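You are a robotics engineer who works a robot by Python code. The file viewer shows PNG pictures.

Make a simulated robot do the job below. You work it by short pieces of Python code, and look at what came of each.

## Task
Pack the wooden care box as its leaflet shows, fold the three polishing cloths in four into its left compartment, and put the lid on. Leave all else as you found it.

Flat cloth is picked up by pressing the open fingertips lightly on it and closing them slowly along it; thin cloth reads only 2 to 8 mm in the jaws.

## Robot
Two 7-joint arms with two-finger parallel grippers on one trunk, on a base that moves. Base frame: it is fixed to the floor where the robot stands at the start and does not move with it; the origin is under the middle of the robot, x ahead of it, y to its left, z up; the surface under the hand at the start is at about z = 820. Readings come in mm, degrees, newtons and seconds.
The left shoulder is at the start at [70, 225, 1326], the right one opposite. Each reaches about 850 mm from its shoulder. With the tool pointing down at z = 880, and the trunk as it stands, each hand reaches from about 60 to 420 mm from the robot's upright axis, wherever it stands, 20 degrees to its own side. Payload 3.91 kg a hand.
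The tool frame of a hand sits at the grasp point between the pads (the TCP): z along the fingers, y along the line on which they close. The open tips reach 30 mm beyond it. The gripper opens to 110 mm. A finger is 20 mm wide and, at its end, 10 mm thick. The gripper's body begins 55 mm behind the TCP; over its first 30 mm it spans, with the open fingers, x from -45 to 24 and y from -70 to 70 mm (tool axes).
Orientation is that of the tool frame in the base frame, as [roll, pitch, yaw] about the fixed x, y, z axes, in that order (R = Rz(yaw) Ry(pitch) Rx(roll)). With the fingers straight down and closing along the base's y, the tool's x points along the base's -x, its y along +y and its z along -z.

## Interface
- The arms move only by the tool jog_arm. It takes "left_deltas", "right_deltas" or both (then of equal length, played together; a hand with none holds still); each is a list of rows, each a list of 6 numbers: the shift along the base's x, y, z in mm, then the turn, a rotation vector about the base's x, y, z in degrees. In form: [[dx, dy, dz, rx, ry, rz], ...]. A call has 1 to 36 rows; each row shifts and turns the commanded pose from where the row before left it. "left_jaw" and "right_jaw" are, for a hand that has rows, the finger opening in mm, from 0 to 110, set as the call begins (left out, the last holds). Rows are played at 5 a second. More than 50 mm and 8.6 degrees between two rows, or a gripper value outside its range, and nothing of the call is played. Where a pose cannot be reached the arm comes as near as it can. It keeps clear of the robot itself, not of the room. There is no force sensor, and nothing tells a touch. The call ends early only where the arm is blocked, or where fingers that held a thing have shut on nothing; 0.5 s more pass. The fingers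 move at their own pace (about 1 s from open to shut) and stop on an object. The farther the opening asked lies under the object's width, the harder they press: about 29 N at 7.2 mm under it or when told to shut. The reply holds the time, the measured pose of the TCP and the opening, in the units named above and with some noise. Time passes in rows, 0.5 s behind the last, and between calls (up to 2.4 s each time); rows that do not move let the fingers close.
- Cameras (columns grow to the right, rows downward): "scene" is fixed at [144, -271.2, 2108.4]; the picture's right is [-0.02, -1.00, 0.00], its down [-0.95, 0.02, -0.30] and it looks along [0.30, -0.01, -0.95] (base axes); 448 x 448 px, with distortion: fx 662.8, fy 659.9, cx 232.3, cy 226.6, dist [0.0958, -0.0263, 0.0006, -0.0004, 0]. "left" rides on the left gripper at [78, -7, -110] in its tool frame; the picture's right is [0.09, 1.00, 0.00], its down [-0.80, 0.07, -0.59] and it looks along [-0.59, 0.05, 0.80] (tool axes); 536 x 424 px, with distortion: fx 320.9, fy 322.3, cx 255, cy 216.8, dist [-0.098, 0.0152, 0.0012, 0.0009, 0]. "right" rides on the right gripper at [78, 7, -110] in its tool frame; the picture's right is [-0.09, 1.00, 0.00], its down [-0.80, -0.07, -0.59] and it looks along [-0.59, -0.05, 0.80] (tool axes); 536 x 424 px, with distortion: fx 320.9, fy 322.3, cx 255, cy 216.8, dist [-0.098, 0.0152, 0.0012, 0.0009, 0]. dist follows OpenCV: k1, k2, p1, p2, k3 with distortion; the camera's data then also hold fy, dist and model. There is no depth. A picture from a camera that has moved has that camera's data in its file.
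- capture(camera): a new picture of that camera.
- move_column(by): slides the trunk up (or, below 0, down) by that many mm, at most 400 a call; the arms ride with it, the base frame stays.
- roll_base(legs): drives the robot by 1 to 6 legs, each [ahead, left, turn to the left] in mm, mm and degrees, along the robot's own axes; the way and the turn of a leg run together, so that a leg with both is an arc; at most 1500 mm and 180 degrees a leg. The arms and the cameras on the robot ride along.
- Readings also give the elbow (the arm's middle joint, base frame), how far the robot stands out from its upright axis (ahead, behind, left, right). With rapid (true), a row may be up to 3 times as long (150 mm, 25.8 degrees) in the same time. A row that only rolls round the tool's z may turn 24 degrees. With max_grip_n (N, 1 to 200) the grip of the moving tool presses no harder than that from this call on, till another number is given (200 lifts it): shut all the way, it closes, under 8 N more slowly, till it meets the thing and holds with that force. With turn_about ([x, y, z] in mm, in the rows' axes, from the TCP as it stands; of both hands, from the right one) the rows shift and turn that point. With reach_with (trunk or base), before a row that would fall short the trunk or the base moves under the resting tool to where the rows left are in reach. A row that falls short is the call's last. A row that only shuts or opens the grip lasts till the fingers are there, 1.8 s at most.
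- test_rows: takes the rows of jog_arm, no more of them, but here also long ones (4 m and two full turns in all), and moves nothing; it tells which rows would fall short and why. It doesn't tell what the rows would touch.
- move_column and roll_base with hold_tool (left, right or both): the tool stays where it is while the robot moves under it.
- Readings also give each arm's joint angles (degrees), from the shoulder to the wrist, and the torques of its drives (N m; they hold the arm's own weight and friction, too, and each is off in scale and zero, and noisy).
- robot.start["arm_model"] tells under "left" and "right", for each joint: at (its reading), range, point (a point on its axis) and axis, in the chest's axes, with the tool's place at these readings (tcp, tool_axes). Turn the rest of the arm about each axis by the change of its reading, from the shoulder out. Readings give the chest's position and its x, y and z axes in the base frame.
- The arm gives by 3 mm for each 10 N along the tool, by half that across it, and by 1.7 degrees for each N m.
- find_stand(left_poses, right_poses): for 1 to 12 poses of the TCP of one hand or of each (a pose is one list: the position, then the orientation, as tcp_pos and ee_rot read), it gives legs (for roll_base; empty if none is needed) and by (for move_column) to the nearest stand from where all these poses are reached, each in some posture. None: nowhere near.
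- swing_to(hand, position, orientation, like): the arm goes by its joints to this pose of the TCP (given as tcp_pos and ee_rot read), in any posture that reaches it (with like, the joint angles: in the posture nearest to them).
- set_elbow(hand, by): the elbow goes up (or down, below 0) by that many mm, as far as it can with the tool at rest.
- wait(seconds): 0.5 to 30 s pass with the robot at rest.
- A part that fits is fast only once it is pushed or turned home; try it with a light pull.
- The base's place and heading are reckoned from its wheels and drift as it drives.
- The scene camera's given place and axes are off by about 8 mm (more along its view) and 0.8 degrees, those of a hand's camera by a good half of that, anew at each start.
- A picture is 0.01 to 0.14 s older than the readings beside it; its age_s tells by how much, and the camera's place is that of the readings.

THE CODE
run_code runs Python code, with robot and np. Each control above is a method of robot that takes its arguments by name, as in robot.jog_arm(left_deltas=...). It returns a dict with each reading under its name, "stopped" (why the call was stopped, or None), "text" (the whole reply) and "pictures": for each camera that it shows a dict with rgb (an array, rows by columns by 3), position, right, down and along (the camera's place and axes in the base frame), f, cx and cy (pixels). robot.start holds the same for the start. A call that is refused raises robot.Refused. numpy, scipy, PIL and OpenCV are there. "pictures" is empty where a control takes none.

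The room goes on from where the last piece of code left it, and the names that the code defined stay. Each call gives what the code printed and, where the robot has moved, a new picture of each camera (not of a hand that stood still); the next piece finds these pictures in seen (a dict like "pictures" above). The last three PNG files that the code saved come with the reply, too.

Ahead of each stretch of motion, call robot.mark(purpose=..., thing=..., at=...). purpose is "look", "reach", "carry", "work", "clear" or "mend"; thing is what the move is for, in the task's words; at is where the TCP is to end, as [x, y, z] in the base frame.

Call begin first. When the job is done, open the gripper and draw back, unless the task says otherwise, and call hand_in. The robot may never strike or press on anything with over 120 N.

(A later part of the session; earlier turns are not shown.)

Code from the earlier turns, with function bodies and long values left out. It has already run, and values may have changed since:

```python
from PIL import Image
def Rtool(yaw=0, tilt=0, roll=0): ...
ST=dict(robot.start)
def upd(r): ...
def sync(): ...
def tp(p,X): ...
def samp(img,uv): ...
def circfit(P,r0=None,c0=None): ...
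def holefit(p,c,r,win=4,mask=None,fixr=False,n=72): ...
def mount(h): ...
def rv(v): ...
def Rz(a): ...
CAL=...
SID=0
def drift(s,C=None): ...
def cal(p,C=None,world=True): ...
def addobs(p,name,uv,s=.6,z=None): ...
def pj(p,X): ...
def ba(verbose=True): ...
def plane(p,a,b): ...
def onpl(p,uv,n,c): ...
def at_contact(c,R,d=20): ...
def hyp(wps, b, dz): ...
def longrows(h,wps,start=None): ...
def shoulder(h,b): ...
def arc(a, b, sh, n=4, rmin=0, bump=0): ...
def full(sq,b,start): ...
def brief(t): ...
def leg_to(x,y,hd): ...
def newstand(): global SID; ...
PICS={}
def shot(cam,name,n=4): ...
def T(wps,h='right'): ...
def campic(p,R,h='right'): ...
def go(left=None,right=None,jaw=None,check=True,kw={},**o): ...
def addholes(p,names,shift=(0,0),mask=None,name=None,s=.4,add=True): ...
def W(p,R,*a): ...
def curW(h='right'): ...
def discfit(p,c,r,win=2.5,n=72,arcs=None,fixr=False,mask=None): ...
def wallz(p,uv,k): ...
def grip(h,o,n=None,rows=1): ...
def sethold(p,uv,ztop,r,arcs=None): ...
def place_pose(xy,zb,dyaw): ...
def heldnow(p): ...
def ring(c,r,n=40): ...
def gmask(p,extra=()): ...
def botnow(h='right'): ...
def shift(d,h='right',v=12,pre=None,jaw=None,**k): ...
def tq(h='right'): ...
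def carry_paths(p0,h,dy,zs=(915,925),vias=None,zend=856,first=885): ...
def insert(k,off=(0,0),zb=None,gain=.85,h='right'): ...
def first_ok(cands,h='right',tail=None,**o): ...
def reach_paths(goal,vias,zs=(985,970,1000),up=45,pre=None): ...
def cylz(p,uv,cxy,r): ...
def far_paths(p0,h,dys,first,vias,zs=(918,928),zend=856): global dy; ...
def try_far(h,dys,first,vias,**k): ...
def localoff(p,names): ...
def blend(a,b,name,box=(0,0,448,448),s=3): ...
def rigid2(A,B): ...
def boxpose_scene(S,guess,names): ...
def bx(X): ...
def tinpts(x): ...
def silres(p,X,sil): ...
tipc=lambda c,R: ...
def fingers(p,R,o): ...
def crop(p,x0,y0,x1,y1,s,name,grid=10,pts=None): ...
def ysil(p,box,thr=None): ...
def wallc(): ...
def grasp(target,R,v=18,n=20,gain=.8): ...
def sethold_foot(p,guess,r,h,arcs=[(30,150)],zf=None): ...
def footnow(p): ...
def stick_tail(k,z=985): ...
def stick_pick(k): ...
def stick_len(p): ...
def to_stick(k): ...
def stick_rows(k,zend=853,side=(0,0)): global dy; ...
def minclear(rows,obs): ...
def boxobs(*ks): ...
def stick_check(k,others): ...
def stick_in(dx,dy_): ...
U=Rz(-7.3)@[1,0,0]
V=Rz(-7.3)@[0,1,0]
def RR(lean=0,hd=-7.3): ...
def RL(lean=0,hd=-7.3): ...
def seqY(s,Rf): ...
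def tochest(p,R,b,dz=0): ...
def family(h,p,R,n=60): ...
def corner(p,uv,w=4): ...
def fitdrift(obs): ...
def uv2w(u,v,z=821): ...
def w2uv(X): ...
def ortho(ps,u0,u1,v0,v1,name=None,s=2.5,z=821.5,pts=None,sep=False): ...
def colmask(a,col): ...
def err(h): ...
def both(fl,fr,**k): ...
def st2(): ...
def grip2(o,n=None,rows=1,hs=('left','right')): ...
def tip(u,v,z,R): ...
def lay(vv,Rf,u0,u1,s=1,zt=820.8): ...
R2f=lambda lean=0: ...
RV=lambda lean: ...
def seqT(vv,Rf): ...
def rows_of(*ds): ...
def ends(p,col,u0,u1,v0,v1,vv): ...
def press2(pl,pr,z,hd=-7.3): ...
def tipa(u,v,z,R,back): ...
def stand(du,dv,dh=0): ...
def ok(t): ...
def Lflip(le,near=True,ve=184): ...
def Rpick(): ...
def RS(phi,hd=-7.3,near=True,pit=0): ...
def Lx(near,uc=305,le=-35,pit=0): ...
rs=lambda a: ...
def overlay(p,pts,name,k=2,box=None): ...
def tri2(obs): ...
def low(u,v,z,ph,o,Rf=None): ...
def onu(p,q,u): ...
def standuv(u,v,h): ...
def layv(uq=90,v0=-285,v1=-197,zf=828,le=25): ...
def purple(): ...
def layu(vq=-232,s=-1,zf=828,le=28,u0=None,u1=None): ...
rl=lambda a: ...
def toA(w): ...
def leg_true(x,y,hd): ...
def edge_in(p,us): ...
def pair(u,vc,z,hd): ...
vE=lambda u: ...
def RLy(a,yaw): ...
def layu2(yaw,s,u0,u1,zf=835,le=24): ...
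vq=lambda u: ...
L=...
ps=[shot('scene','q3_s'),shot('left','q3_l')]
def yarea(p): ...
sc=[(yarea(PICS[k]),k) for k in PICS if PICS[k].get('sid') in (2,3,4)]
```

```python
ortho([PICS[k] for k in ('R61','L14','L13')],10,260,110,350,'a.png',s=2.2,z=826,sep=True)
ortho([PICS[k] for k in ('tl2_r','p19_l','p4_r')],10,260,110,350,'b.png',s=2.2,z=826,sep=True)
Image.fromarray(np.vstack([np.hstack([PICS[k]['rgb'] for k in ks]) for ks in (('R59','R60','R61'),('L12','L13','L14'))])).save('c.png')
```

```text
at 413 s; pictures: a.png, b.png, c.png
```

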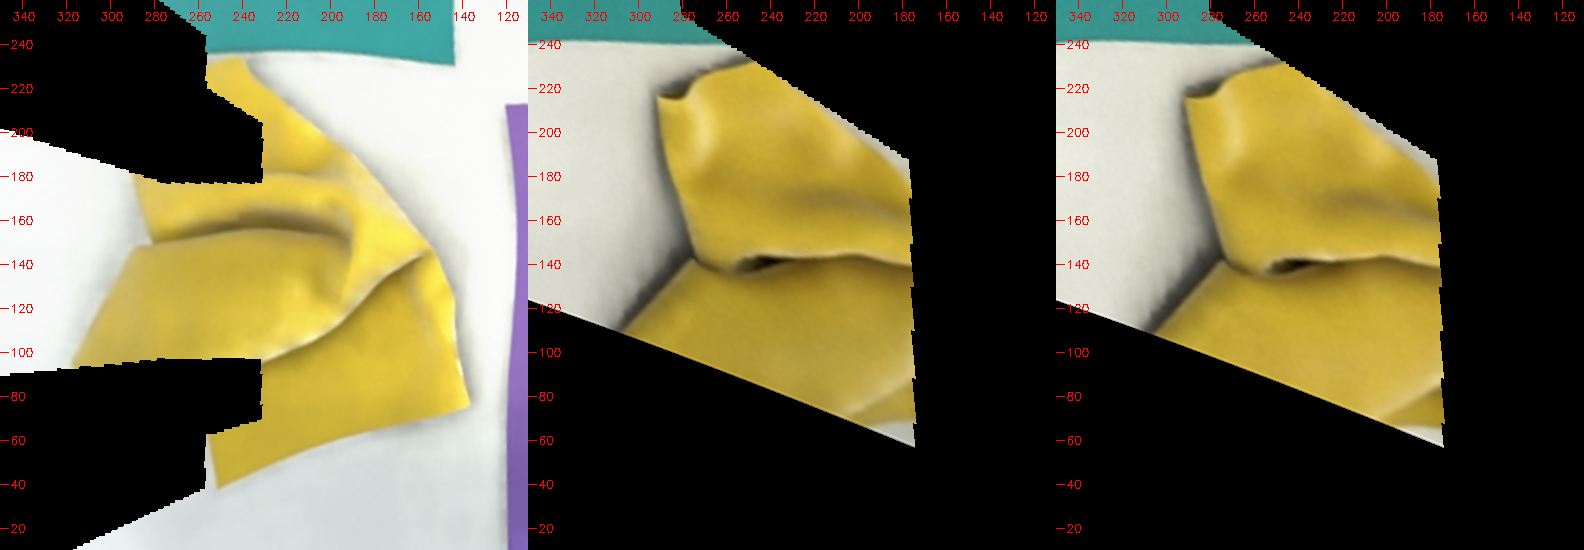

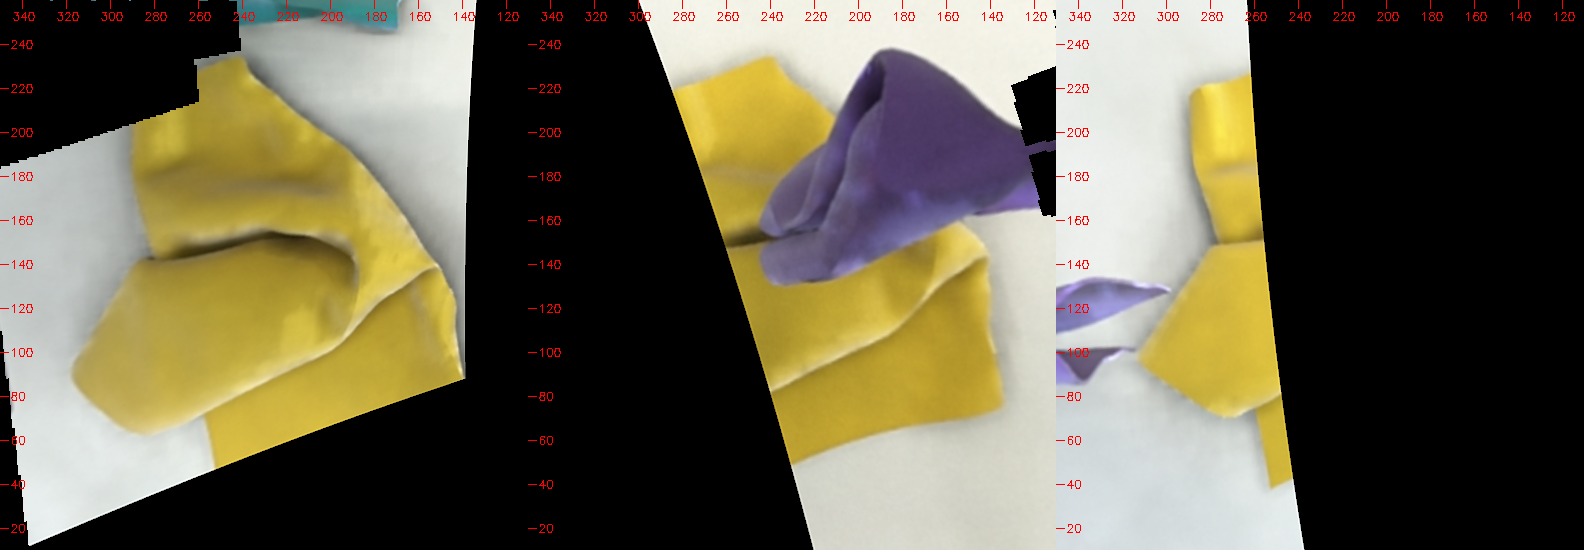

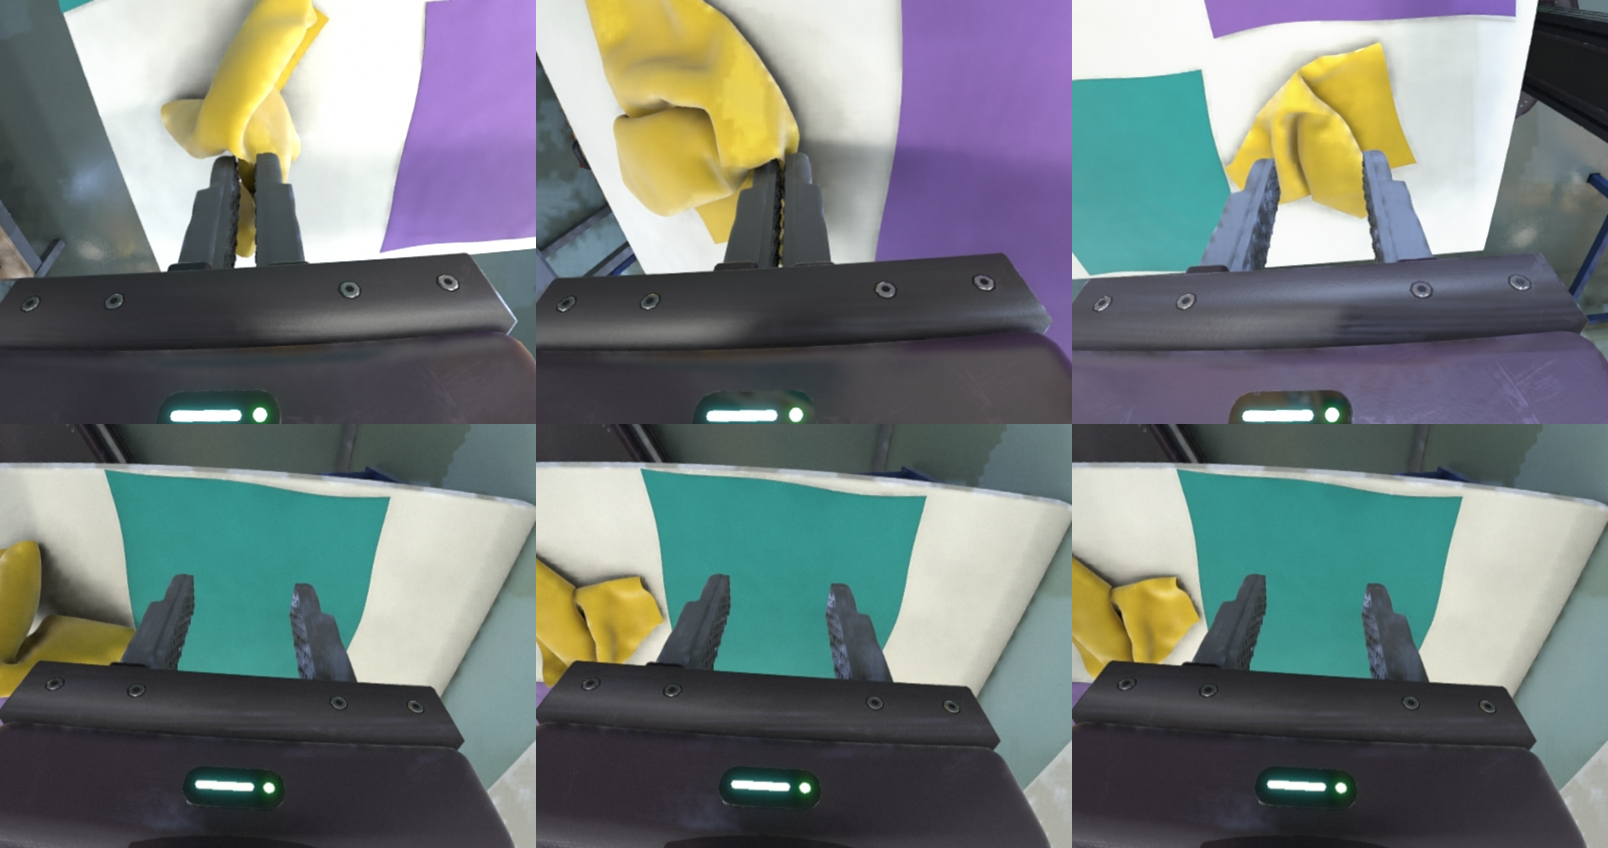

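```python
Image.fromarray(np.vstack([np.hstack([PICS[k]['rgb'] for k in ks]) for ks in (('R56','R57','R58'),('L9','L10','L11'))])).save('c.png')
for k in ('R56','R57','R58','R59','R60','R61','L9','L10','L11','L12'):
    c=cal(PICS[k]);print(k,np.round(w2uv(c['position'])),round(c['position'][2]),np.round([np.array(c['along'])@U,np.array(c['along'])@V],2))
Image.fromarray(np.hstack([PICS['R59']['rgb'][:300,100:400],PICS['R60']['rgb'][:300,20:320]])).resize((1650,825),Image.BICUBIC).save('a.png')
Image.fromarray(np.hstack([PICS['R61']['rgb'][20:240,140:360],PICS['p6_r']['rgb'][0:220,290:510]])).resize((1650,825),Image.BICUBIC).save('b.png')
```

```text
R56 [231. 246.] 1083 [-0.6  0.1]
R57 [230. 245.] 960 [-0.6  0.1]
R58 [230. 244.] 999 [-0.6  0.1]
R59 [230. 244.] 1092 [-0.6  0.1]
R60 [201.  91.] 954 [-0.6  0.4]
R61 [115.  94.] 1118 [0.1 0.6]
L9 [359. 442.] 1119 [ 0.1 -0.6]
L10 [359. 443.] 1119 [ 0.1 -0.6]
L11 [359. 443.] 1119 [ 0.1 -0.6]
L12 [359. 443.] 1119 [ 0.1 -0.6]
at 413 s; pictures: c.png, a.png, b.png
```

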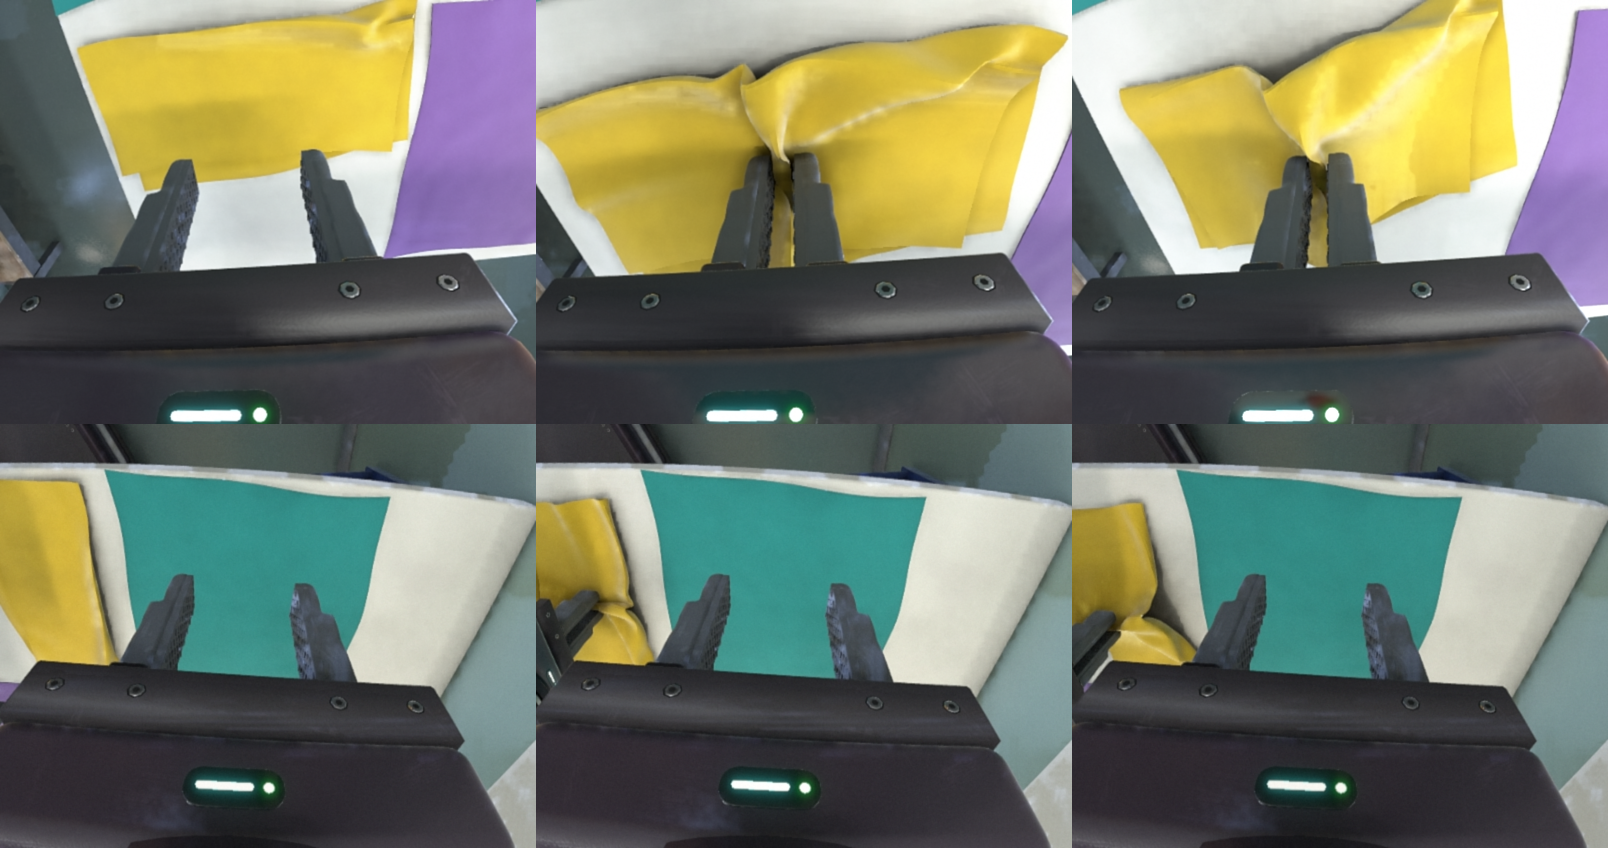

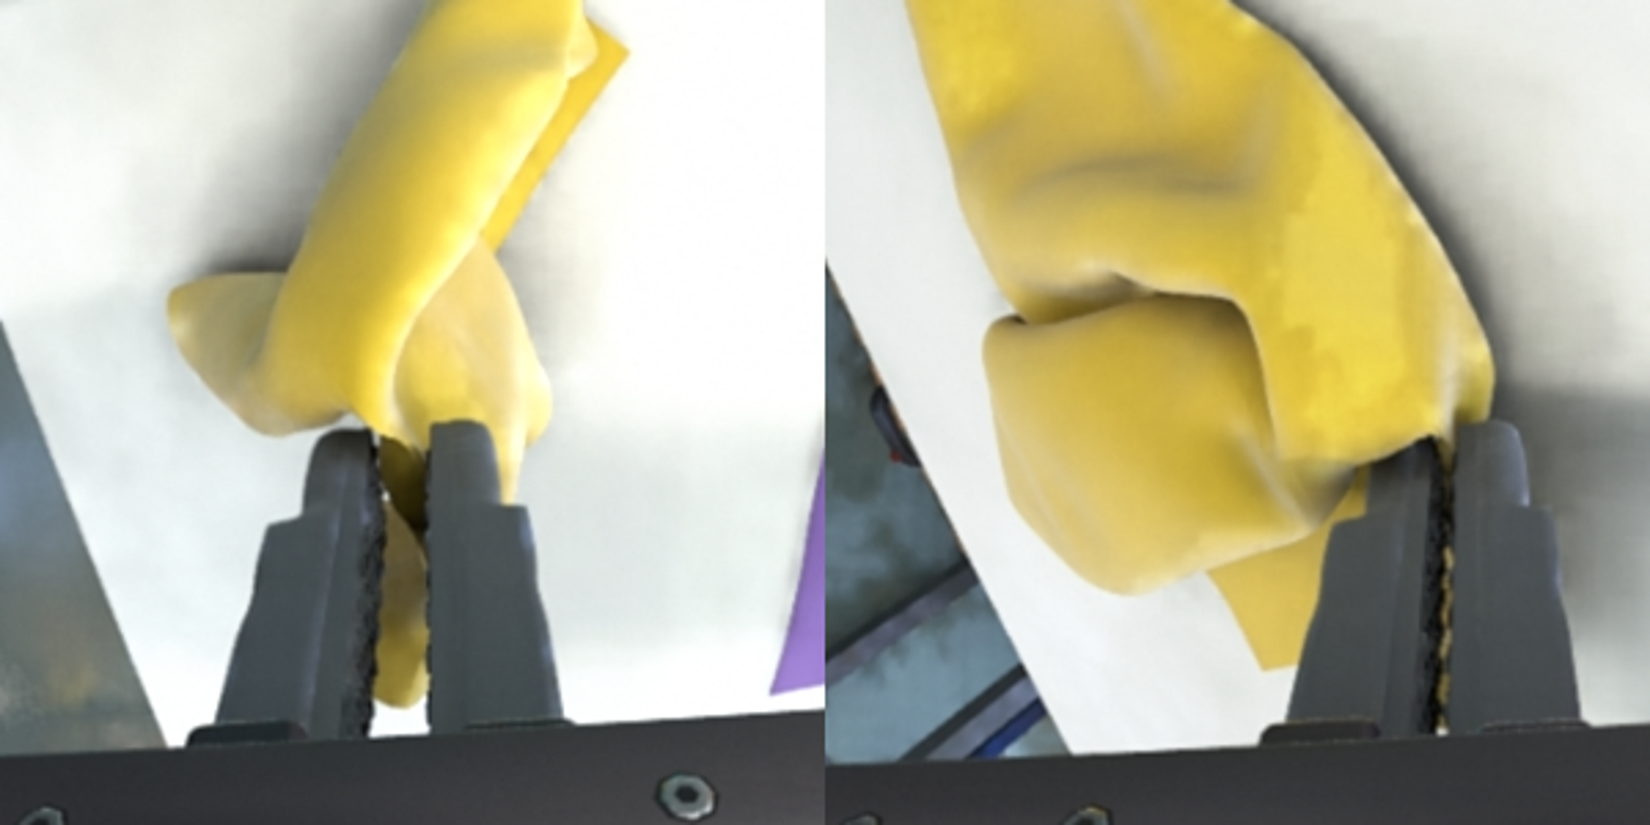

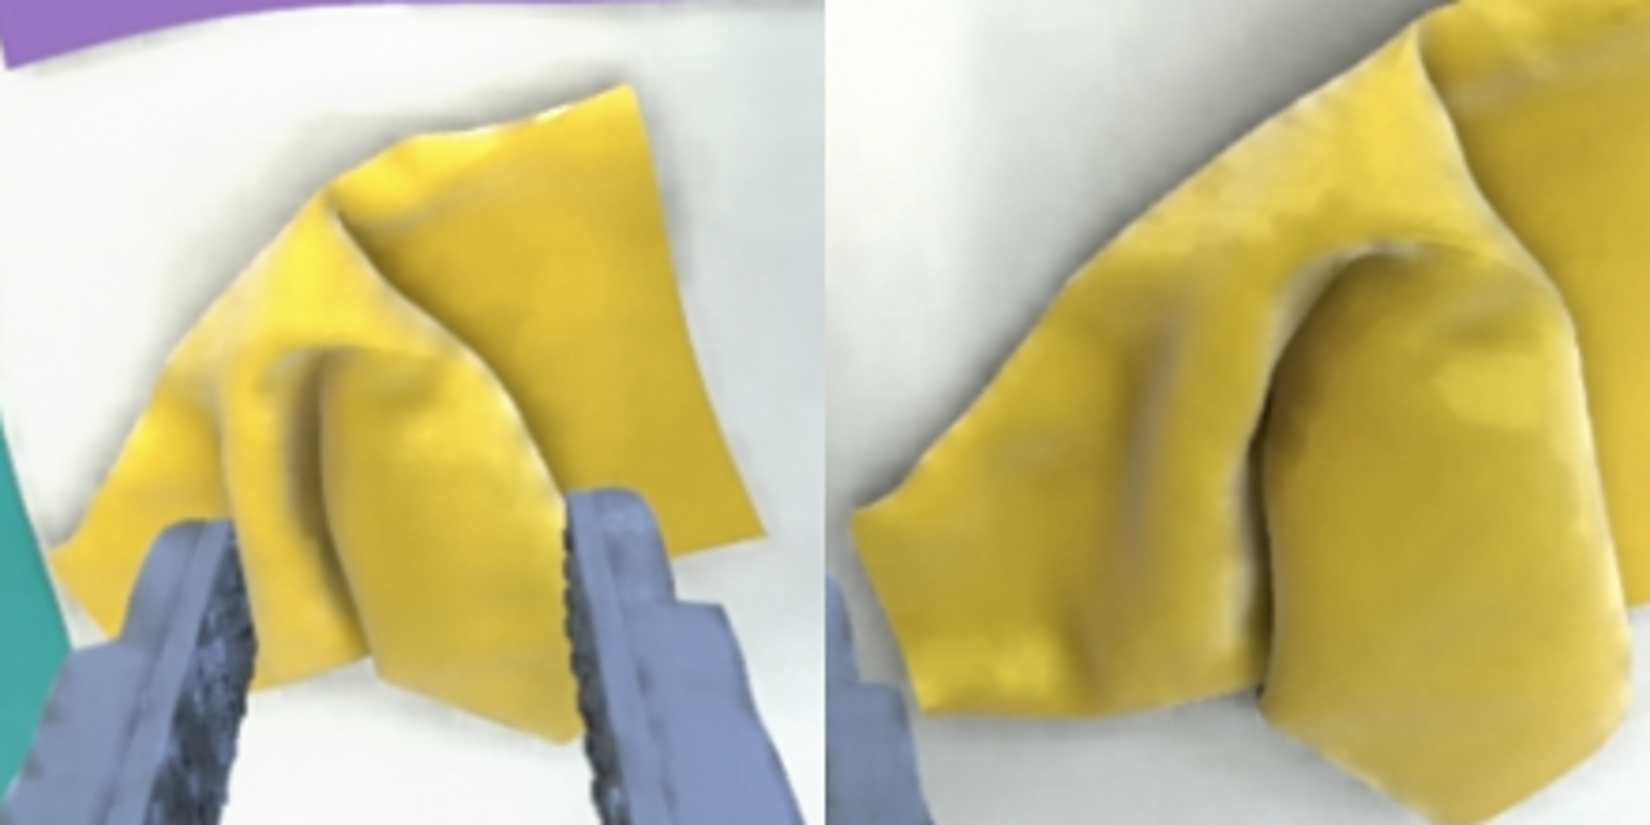

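```python
b0=np.array(ST['robot x, y, heading'])
C1=np.array([38,252.]);Em=np.array([75,137.]);e=(Em-C1)/np.linalg.norm(Em-C1);nE=np.array([-e[1],e[0]]);print(e,nE)
g1=C1+e*33+nE*11;aE=np.degrees(np.arctan2(e[0],-e[1]));print(g1,aE)
def RY(yaw): return Rtool(-7.3+yaw,0,180)
for bu,bv in ((-215,234),(-250,234),(-250,270),(-280,250)):
    b=standuv(bu,bv,-7.3);res=[]
    for yaw in (aE,aE-180):
        Rr_=[tip(150,100,960,RY((yaw-90)/2 if yaw>0 else -120)),tip(*g1,900,RY(yaw)),tip(*g1,821,RY(yaw)),tip(75,140,920,RY(yaw)),tip(110,50,860,RY(yaw))]
        Lq=[tip(170,430,1000,RL(0))]*5
        t=robot.test_rows(left_deltas=longrows('left',hyp(Lq,b,0)),right_deltas=longrows('right',hyp(Rr_,b,0)))['text'];res.append('ok' if ok(t) else t[:120])
    Lq=[tip(170,430,1000,RL(0)),tip(55,235,900,RL(0)),tip(55,235,821,RL(0)),tip(120,260,1080,RL(0)),tip(400,370,1080,RL(0)),tip(160,370,840,RL(0))]
    Rr_=[tip(110,50,860,RY(aE))]*3+[tip(120,50,1080,RY(0)),tip(400,165,1080,RY(0)),tip(160,165,840,RY(0))]
    t=robot.test_rows(left_deltas=longrows('left',hyp(Lq,b,0)),right_deltas=longrows('right',hyp(Rr_,b,0)))['text'];res.append('ok' if ok(t) else t[:160])
    print(bu,bv,res)
```

```text
[ 0.3 -1. ] [1.  0.3]
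[ 58.6 224. ] 17.83501494266806
-215 234 ['ok', 'ok', 'ok']
-250 234 ['ok', 'ok', 'ok']
-250 270 ['ok', 'ok', 'ok']
-280 250 ['ok', 'ok', 'left hand would fall short: row 5 (row 5: joint 3 at its end (1 is at the shoulder); short by 10.0 mm and 0.0 degrees; another posture of the arm reaches the la']
at 413 s; pictures: scene
```

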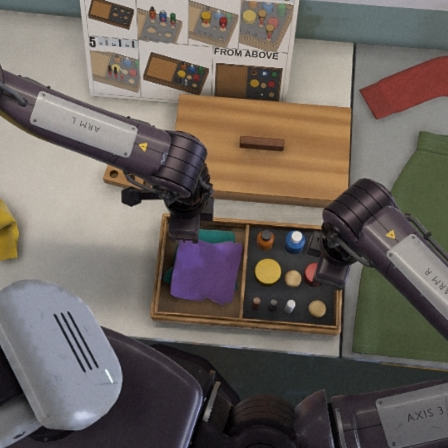

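```python
robot.mark(purpose='mend',thing='yellow polishing cloth: spread it again',at=np.round(uv2w(58,224,850)).tolist())
A=standuv(-220,238,-7.3)
leg=leg_true(*A);print(leg)
r=upd(robot.roll_base(legs=[leg]));newstand();print(r['stopped'],ST['robot x, y, heading'],SID);CAL['d6']=CAL['d4'].copy();st2()
ps=[shot('scene','y_s'),shot('left','y_l'),shot('right','y_r')]
ortho(ps[1:],-70,300,60,420,'o.png',s=2.2,sep=True)
Image.fromarray(ps[1]['rgb']).resize((1072,848),Image.BICUBIC).save('a.png')
```

```text
[-7.7, 353.7, 11.7]
None [204.0, 257.1, -6.4] 6
left uv [172.9 228.6] z 994.9 err [0. 0. 0.] open 20.5 tq [14.33, 1.24, 7.5, -1.14, -0.11, 0.23]
right uv [170.7 -24.3] z 1040.0 err [0. 0. 0.] open 22.3 tq [11.32, -2.2, 5.7, -0.79, -0.12, -0.02]
at 415 s; pictures: scene, right, left, o.png, a.png
```

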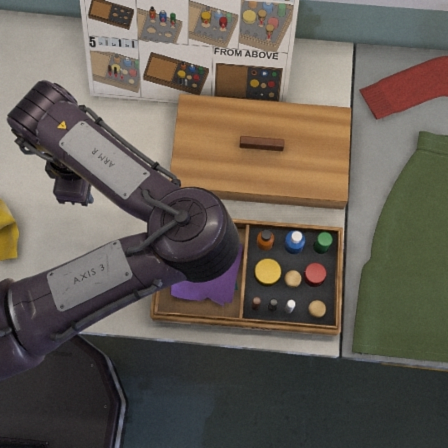

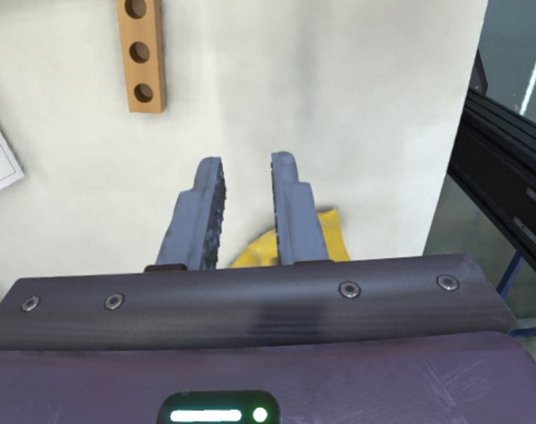

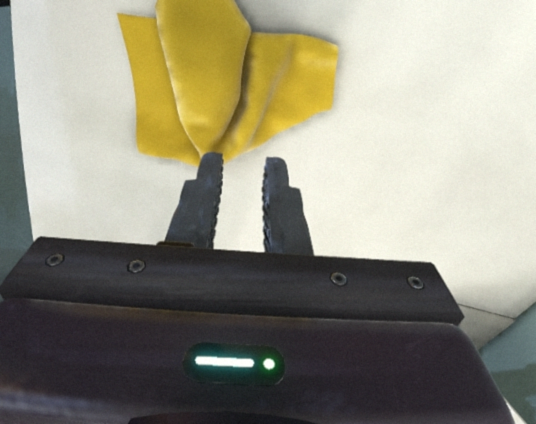

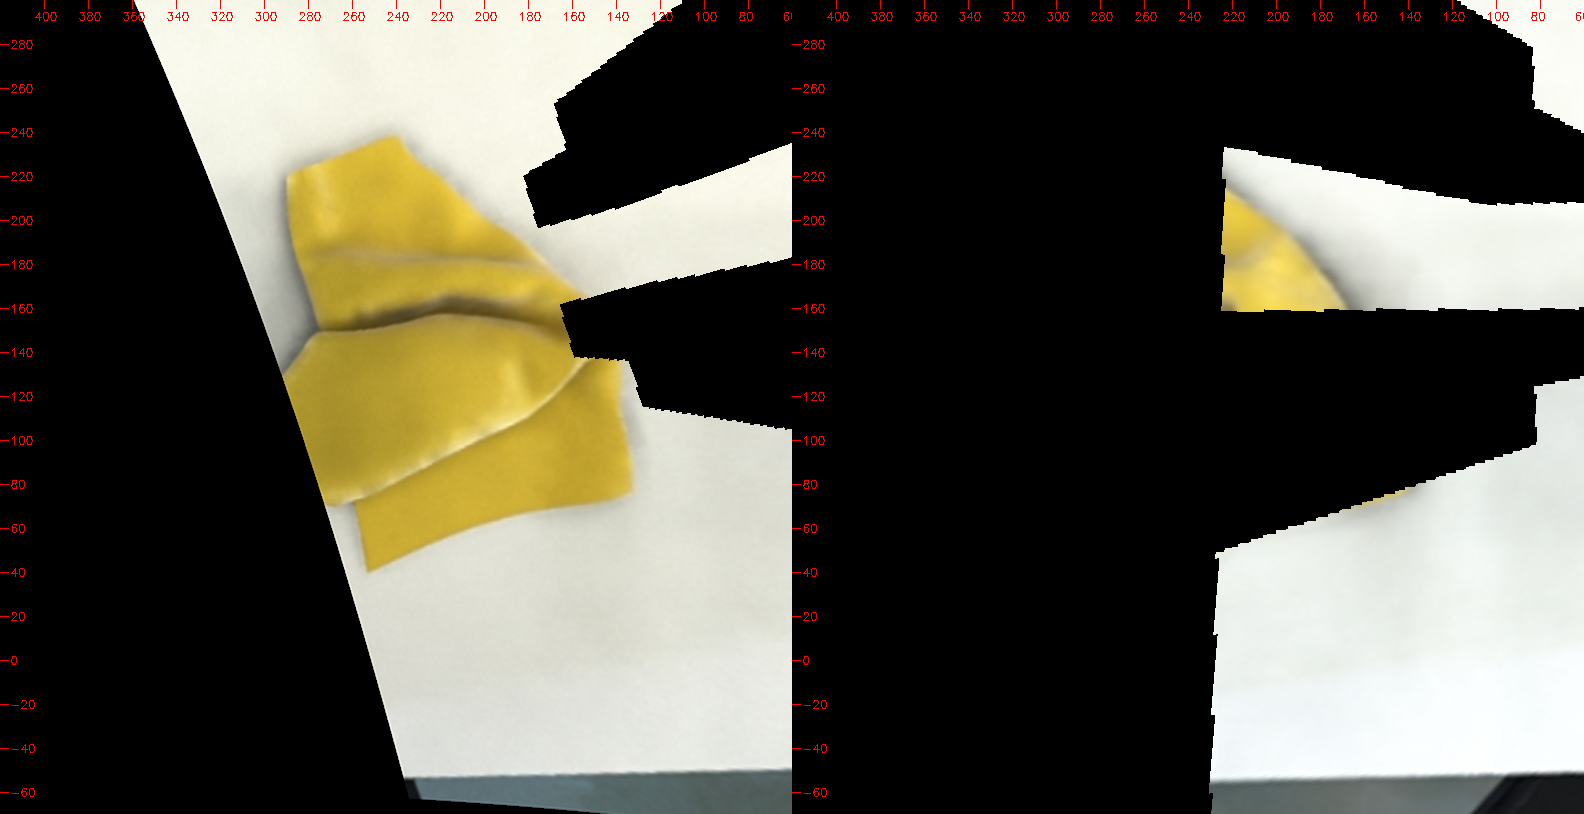

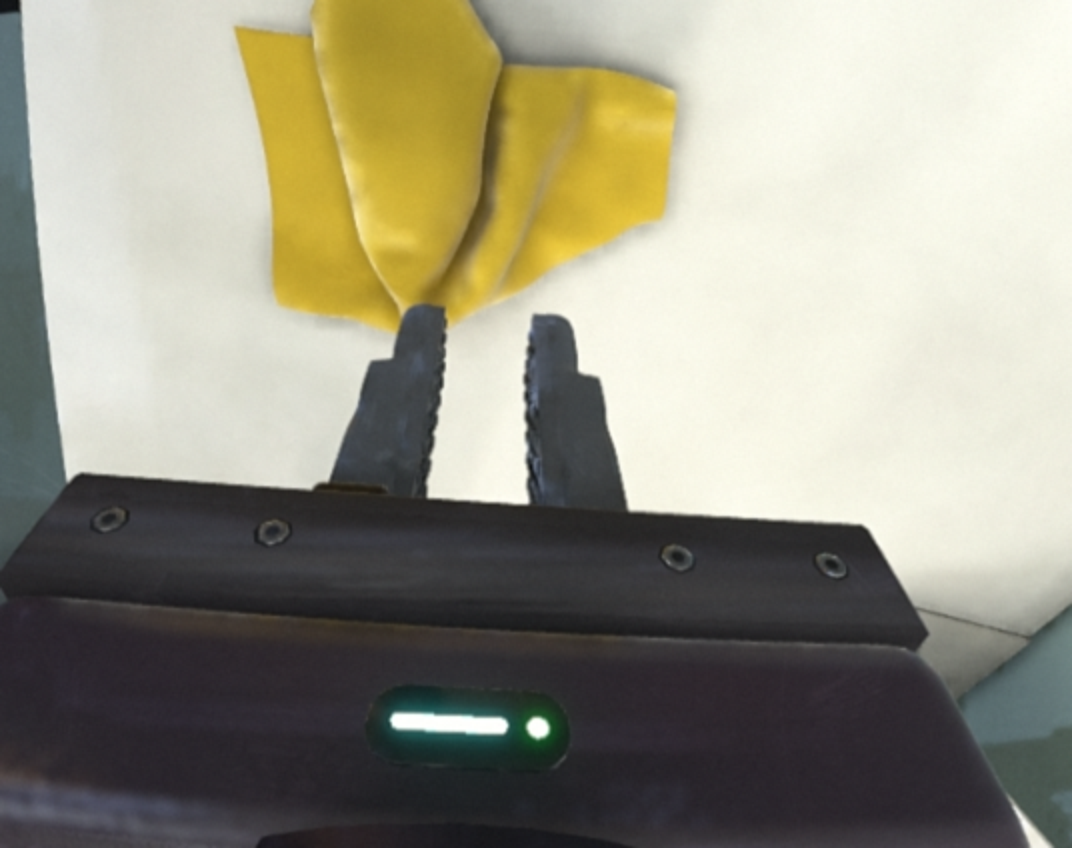

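```python
C1=np.array([40.5,253.5]);e=np.array([0.39,-0.92]);nE=np.array([0.92,0.39]);aE=23
g1=C1+e*33+nE*11;print(g1)
RLs=lambda a: rv(-U*a)@RL(0)
Lw=[tip(135,340,975,RLs(12)),tip(110,425,955,RLs(25))]
Rw=[tip(130,90,985,RY(-115)),tip(g1[0]+5,g1[1]-12,915,RY(aE-180))+(40,25),tip(*g1,872,RY(aE-180))+(25,)]
both(Lw,Rw,jaw={'left':48,'right':46},v=40,blend=40)
st2()
ps=[shot('scene','y2_s'),shot('left','y2_l'),shot('right','y2_r')]
ortho([ps[2]],0,160,150,310,'o.png',s=5,pts=[g1+e*23+nE*10,g1+e*23-nE*10,g1-e*23+nE*10,g1-e*23-nE*10])
```

```text
[ 63.5 227.4]
left uv [110.7 436.7] z 982.4 err [ 0.6 -1.1  0.2] open 47.6 tq [8.39, -0.98, 6.11, 2.17, 0.59, 0.31]
right uv [ 62.9 228. ] z 901.8 err [-0.5  0.7 -0.2] open 46.5 tq [12.95, -0.17, 5.91, 2.54, -0.11, 0.09]
at 419 s; pictures: scene, right, left, o.png
```

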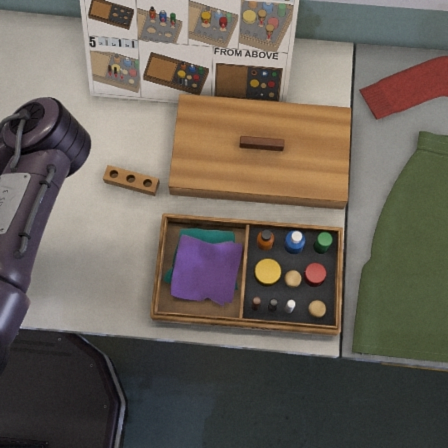

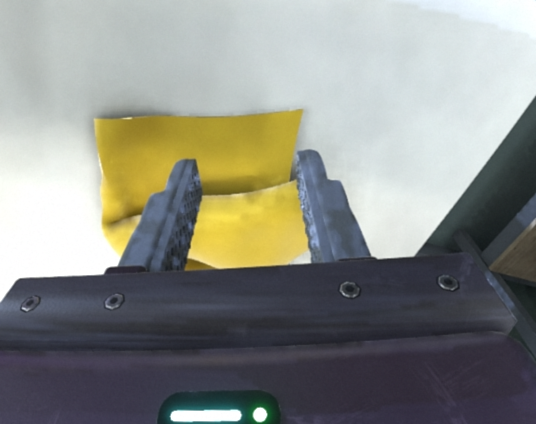

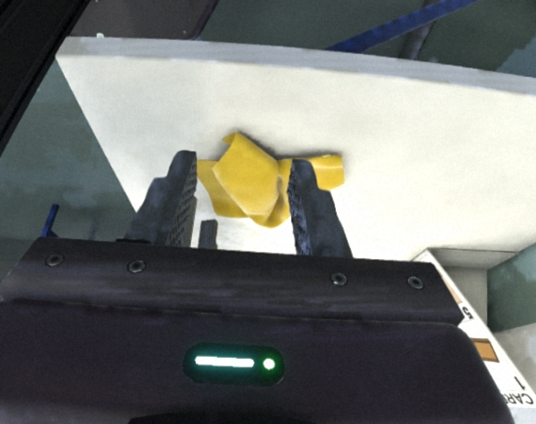

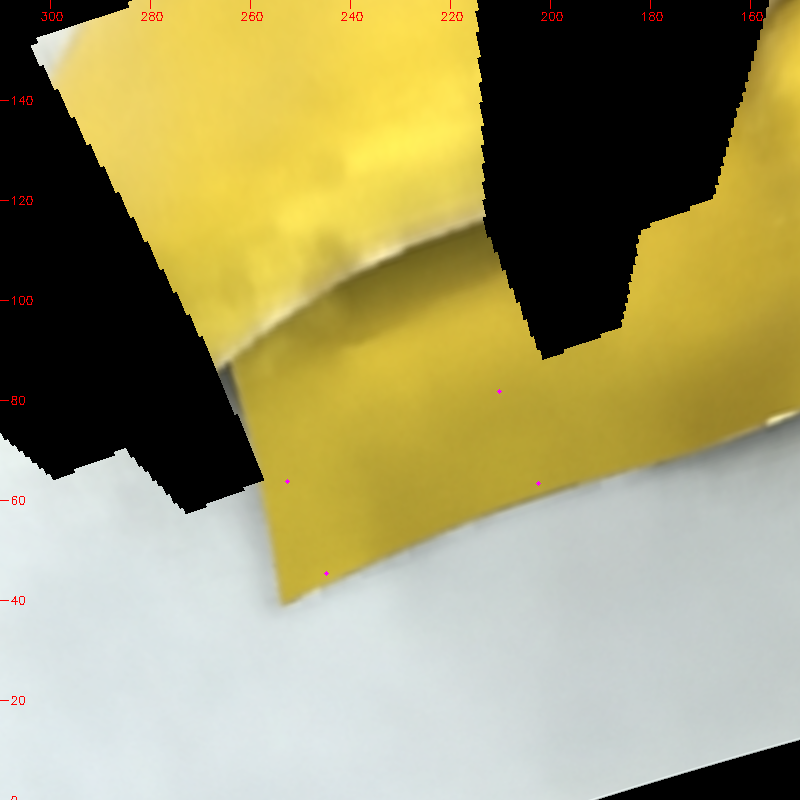

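```python
g1=g1+e*2
er_=err('right');er_[2]=0
R1=RY(aE-180)
go(right=[W(uv2w(*g1,857)-er_,R1,25,2),W(uv2w(*g1,849.6)-er_,R1,5)],ramp=1,check=False)
st2()
grip('right',0,7.9);print(ST['right_opening'])
if ST['right_opening']>5: grip('right',0,7.9);print(ST['right_opening'])
ps=[shot('left','y3_l'),shot('right','y3_r')]
Image.fromarray(np.hstack([ps[0]['rgb'][60:300,120:400],ps[1]['rgb'][60:300,120:400]])).resize((1680,720),Image.BICUBIC).save('a.png')
```

```text
left uv [110.1 437. ] z 982.5 err [-0.  -0.7  0.3] open 47.6 tq [7.76, -1.14, 6.64, 2.17, 0.71, 0.4]
right uv [ 64.6 225.7] z 851.8 err [-0.2  0.8  2.2] open 46.2 tq [10.83, -1.43, 4.04, 1.9, 0.03, -0.04]
10.1
10.1
at 424 s; pictures: scene, right, a.png
```

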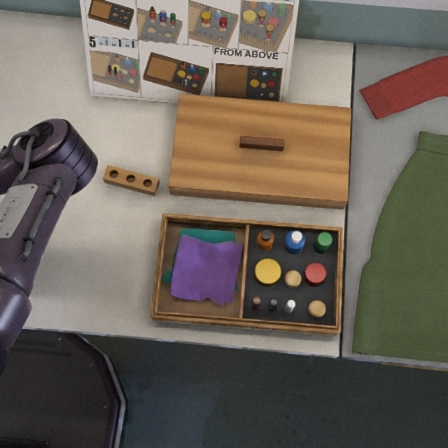

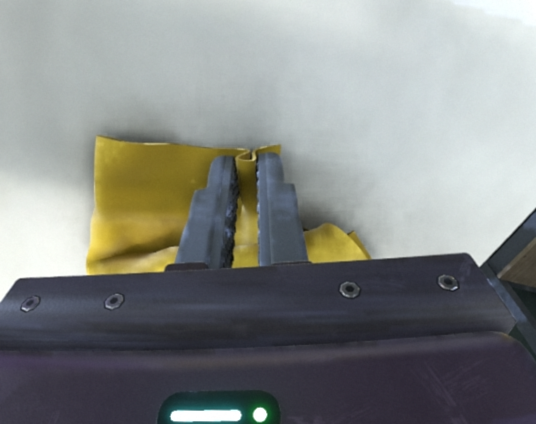

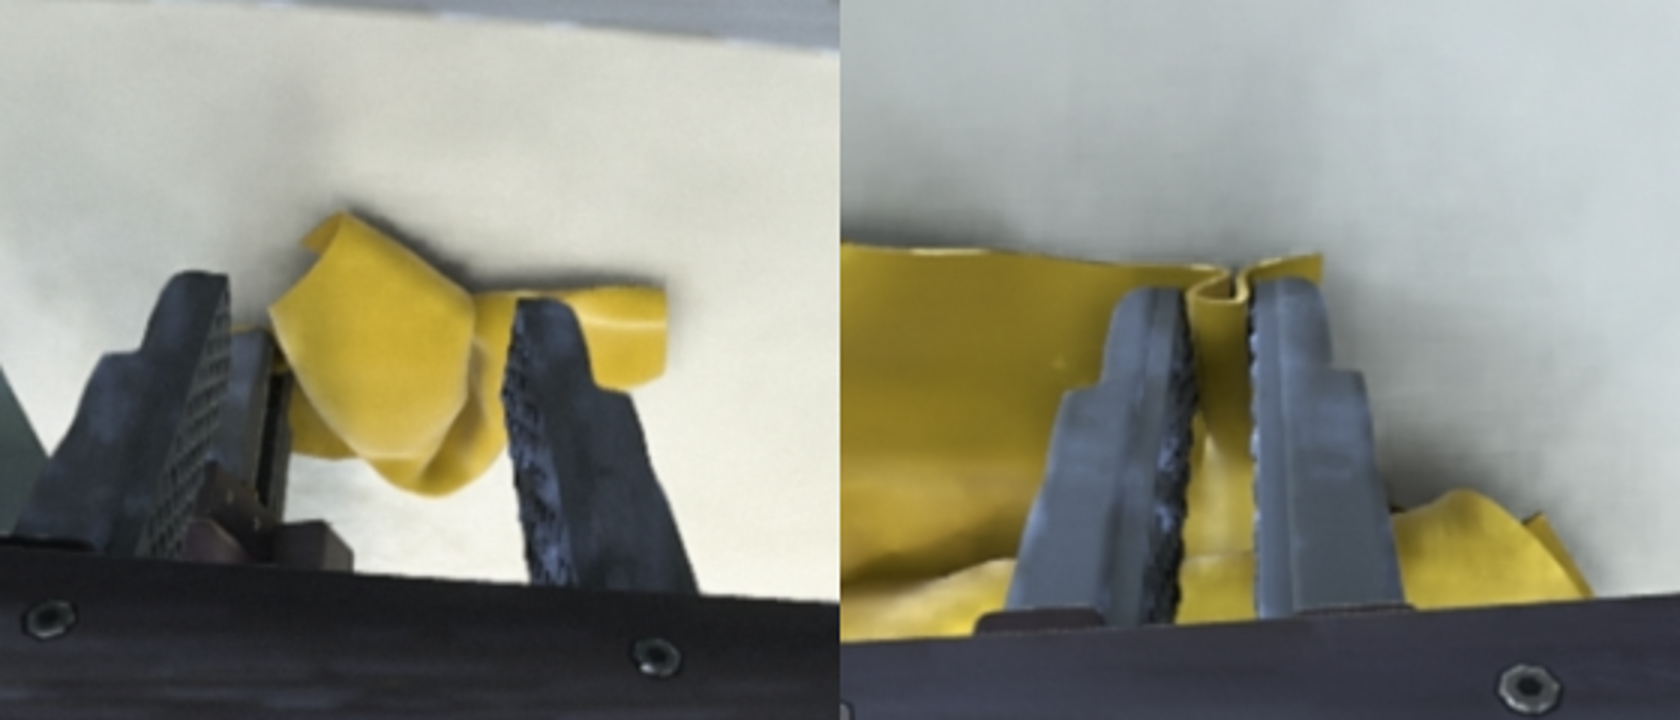

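```python
go(right=[tip(62,215,850,R1)+(12,10),tip(62,170,900,R1)+(16,20),tip(62,120,905,RY(-165))+(16,20),tip(60,75,880,RY(-172))+(16,)])
st2()
ps=[shot('left','y4_l'),shot('right','y4_r')]
ortho(ps,-20,300,0,360,'o.png',s=2.2,sep=True)
```

```text
left uv [110.5 436.4] z 982.5 err [ 0.4 -1.4  0.3] open 47.6 tq [8.17, -1.13, 6.28, 2.1, 0.56, 0.32]
right uv [60.1 75.2] z 909.7 err [ 0.1  0.2 -0.3] open 9.9 tq [10.63, 0.58, 4.37, 3.09, -0.03, -0.03]
at 428 s; pictures: scene, right, o.png
```

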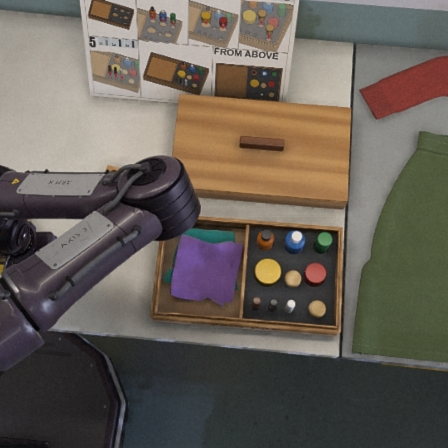

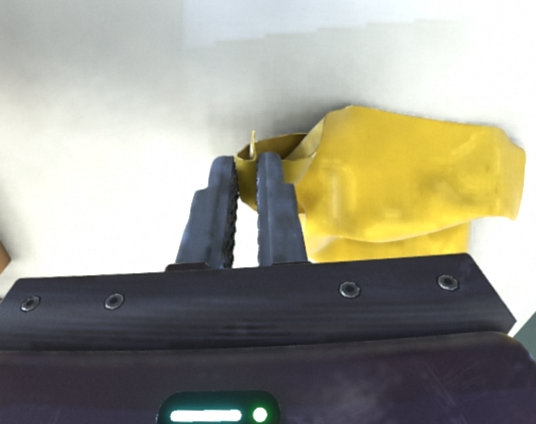

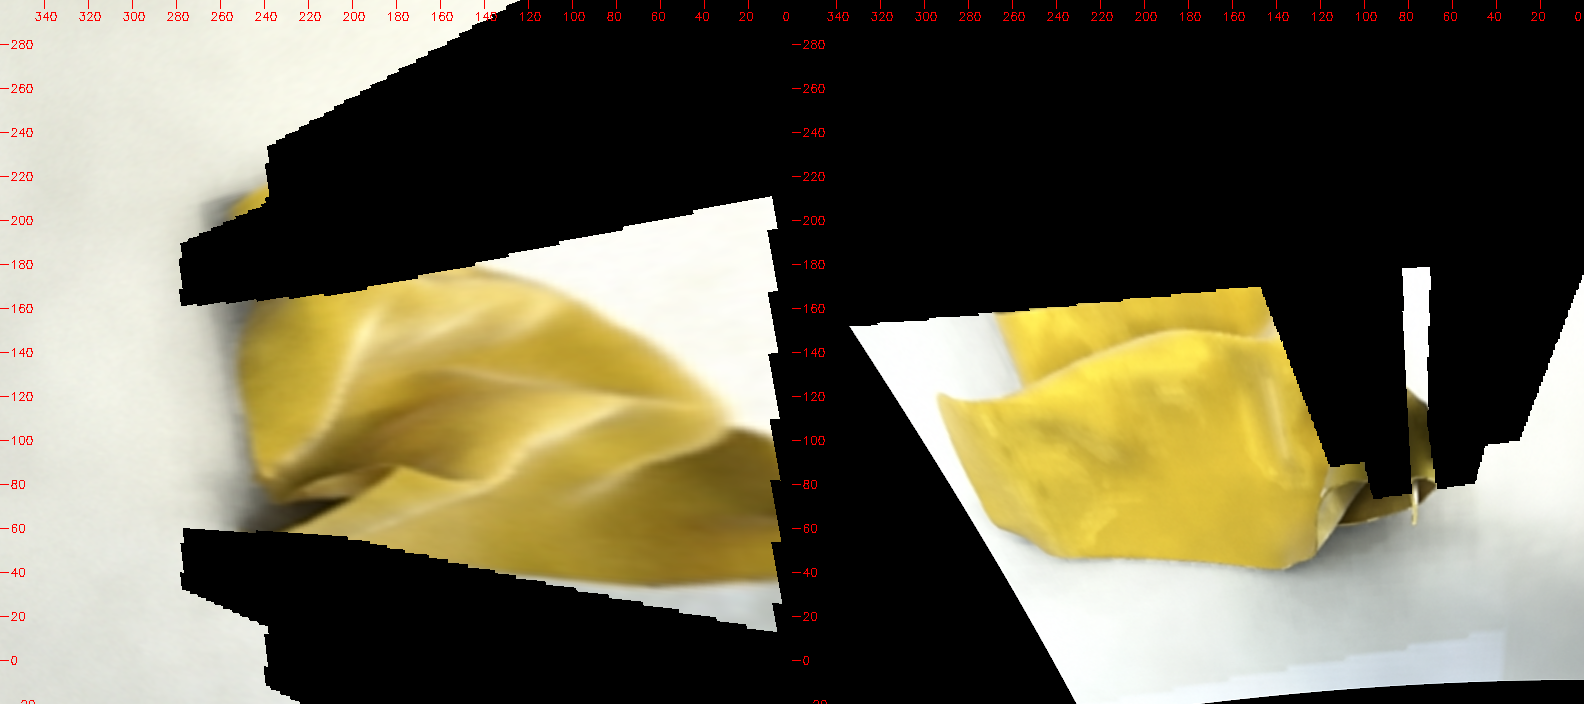

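```python
Image.fromarray(ps[0]['rgb'][120:270,150:380]).resize((1380,900),Image.BICUBIC).save('a.png')
Image.fromarray(ps[1]['rgb'][80:280,200:536]).resize((1512,900),Image.BICUBIC).save('b.png')
```

```text
at 428 s; pictures: a.png, b.png
```

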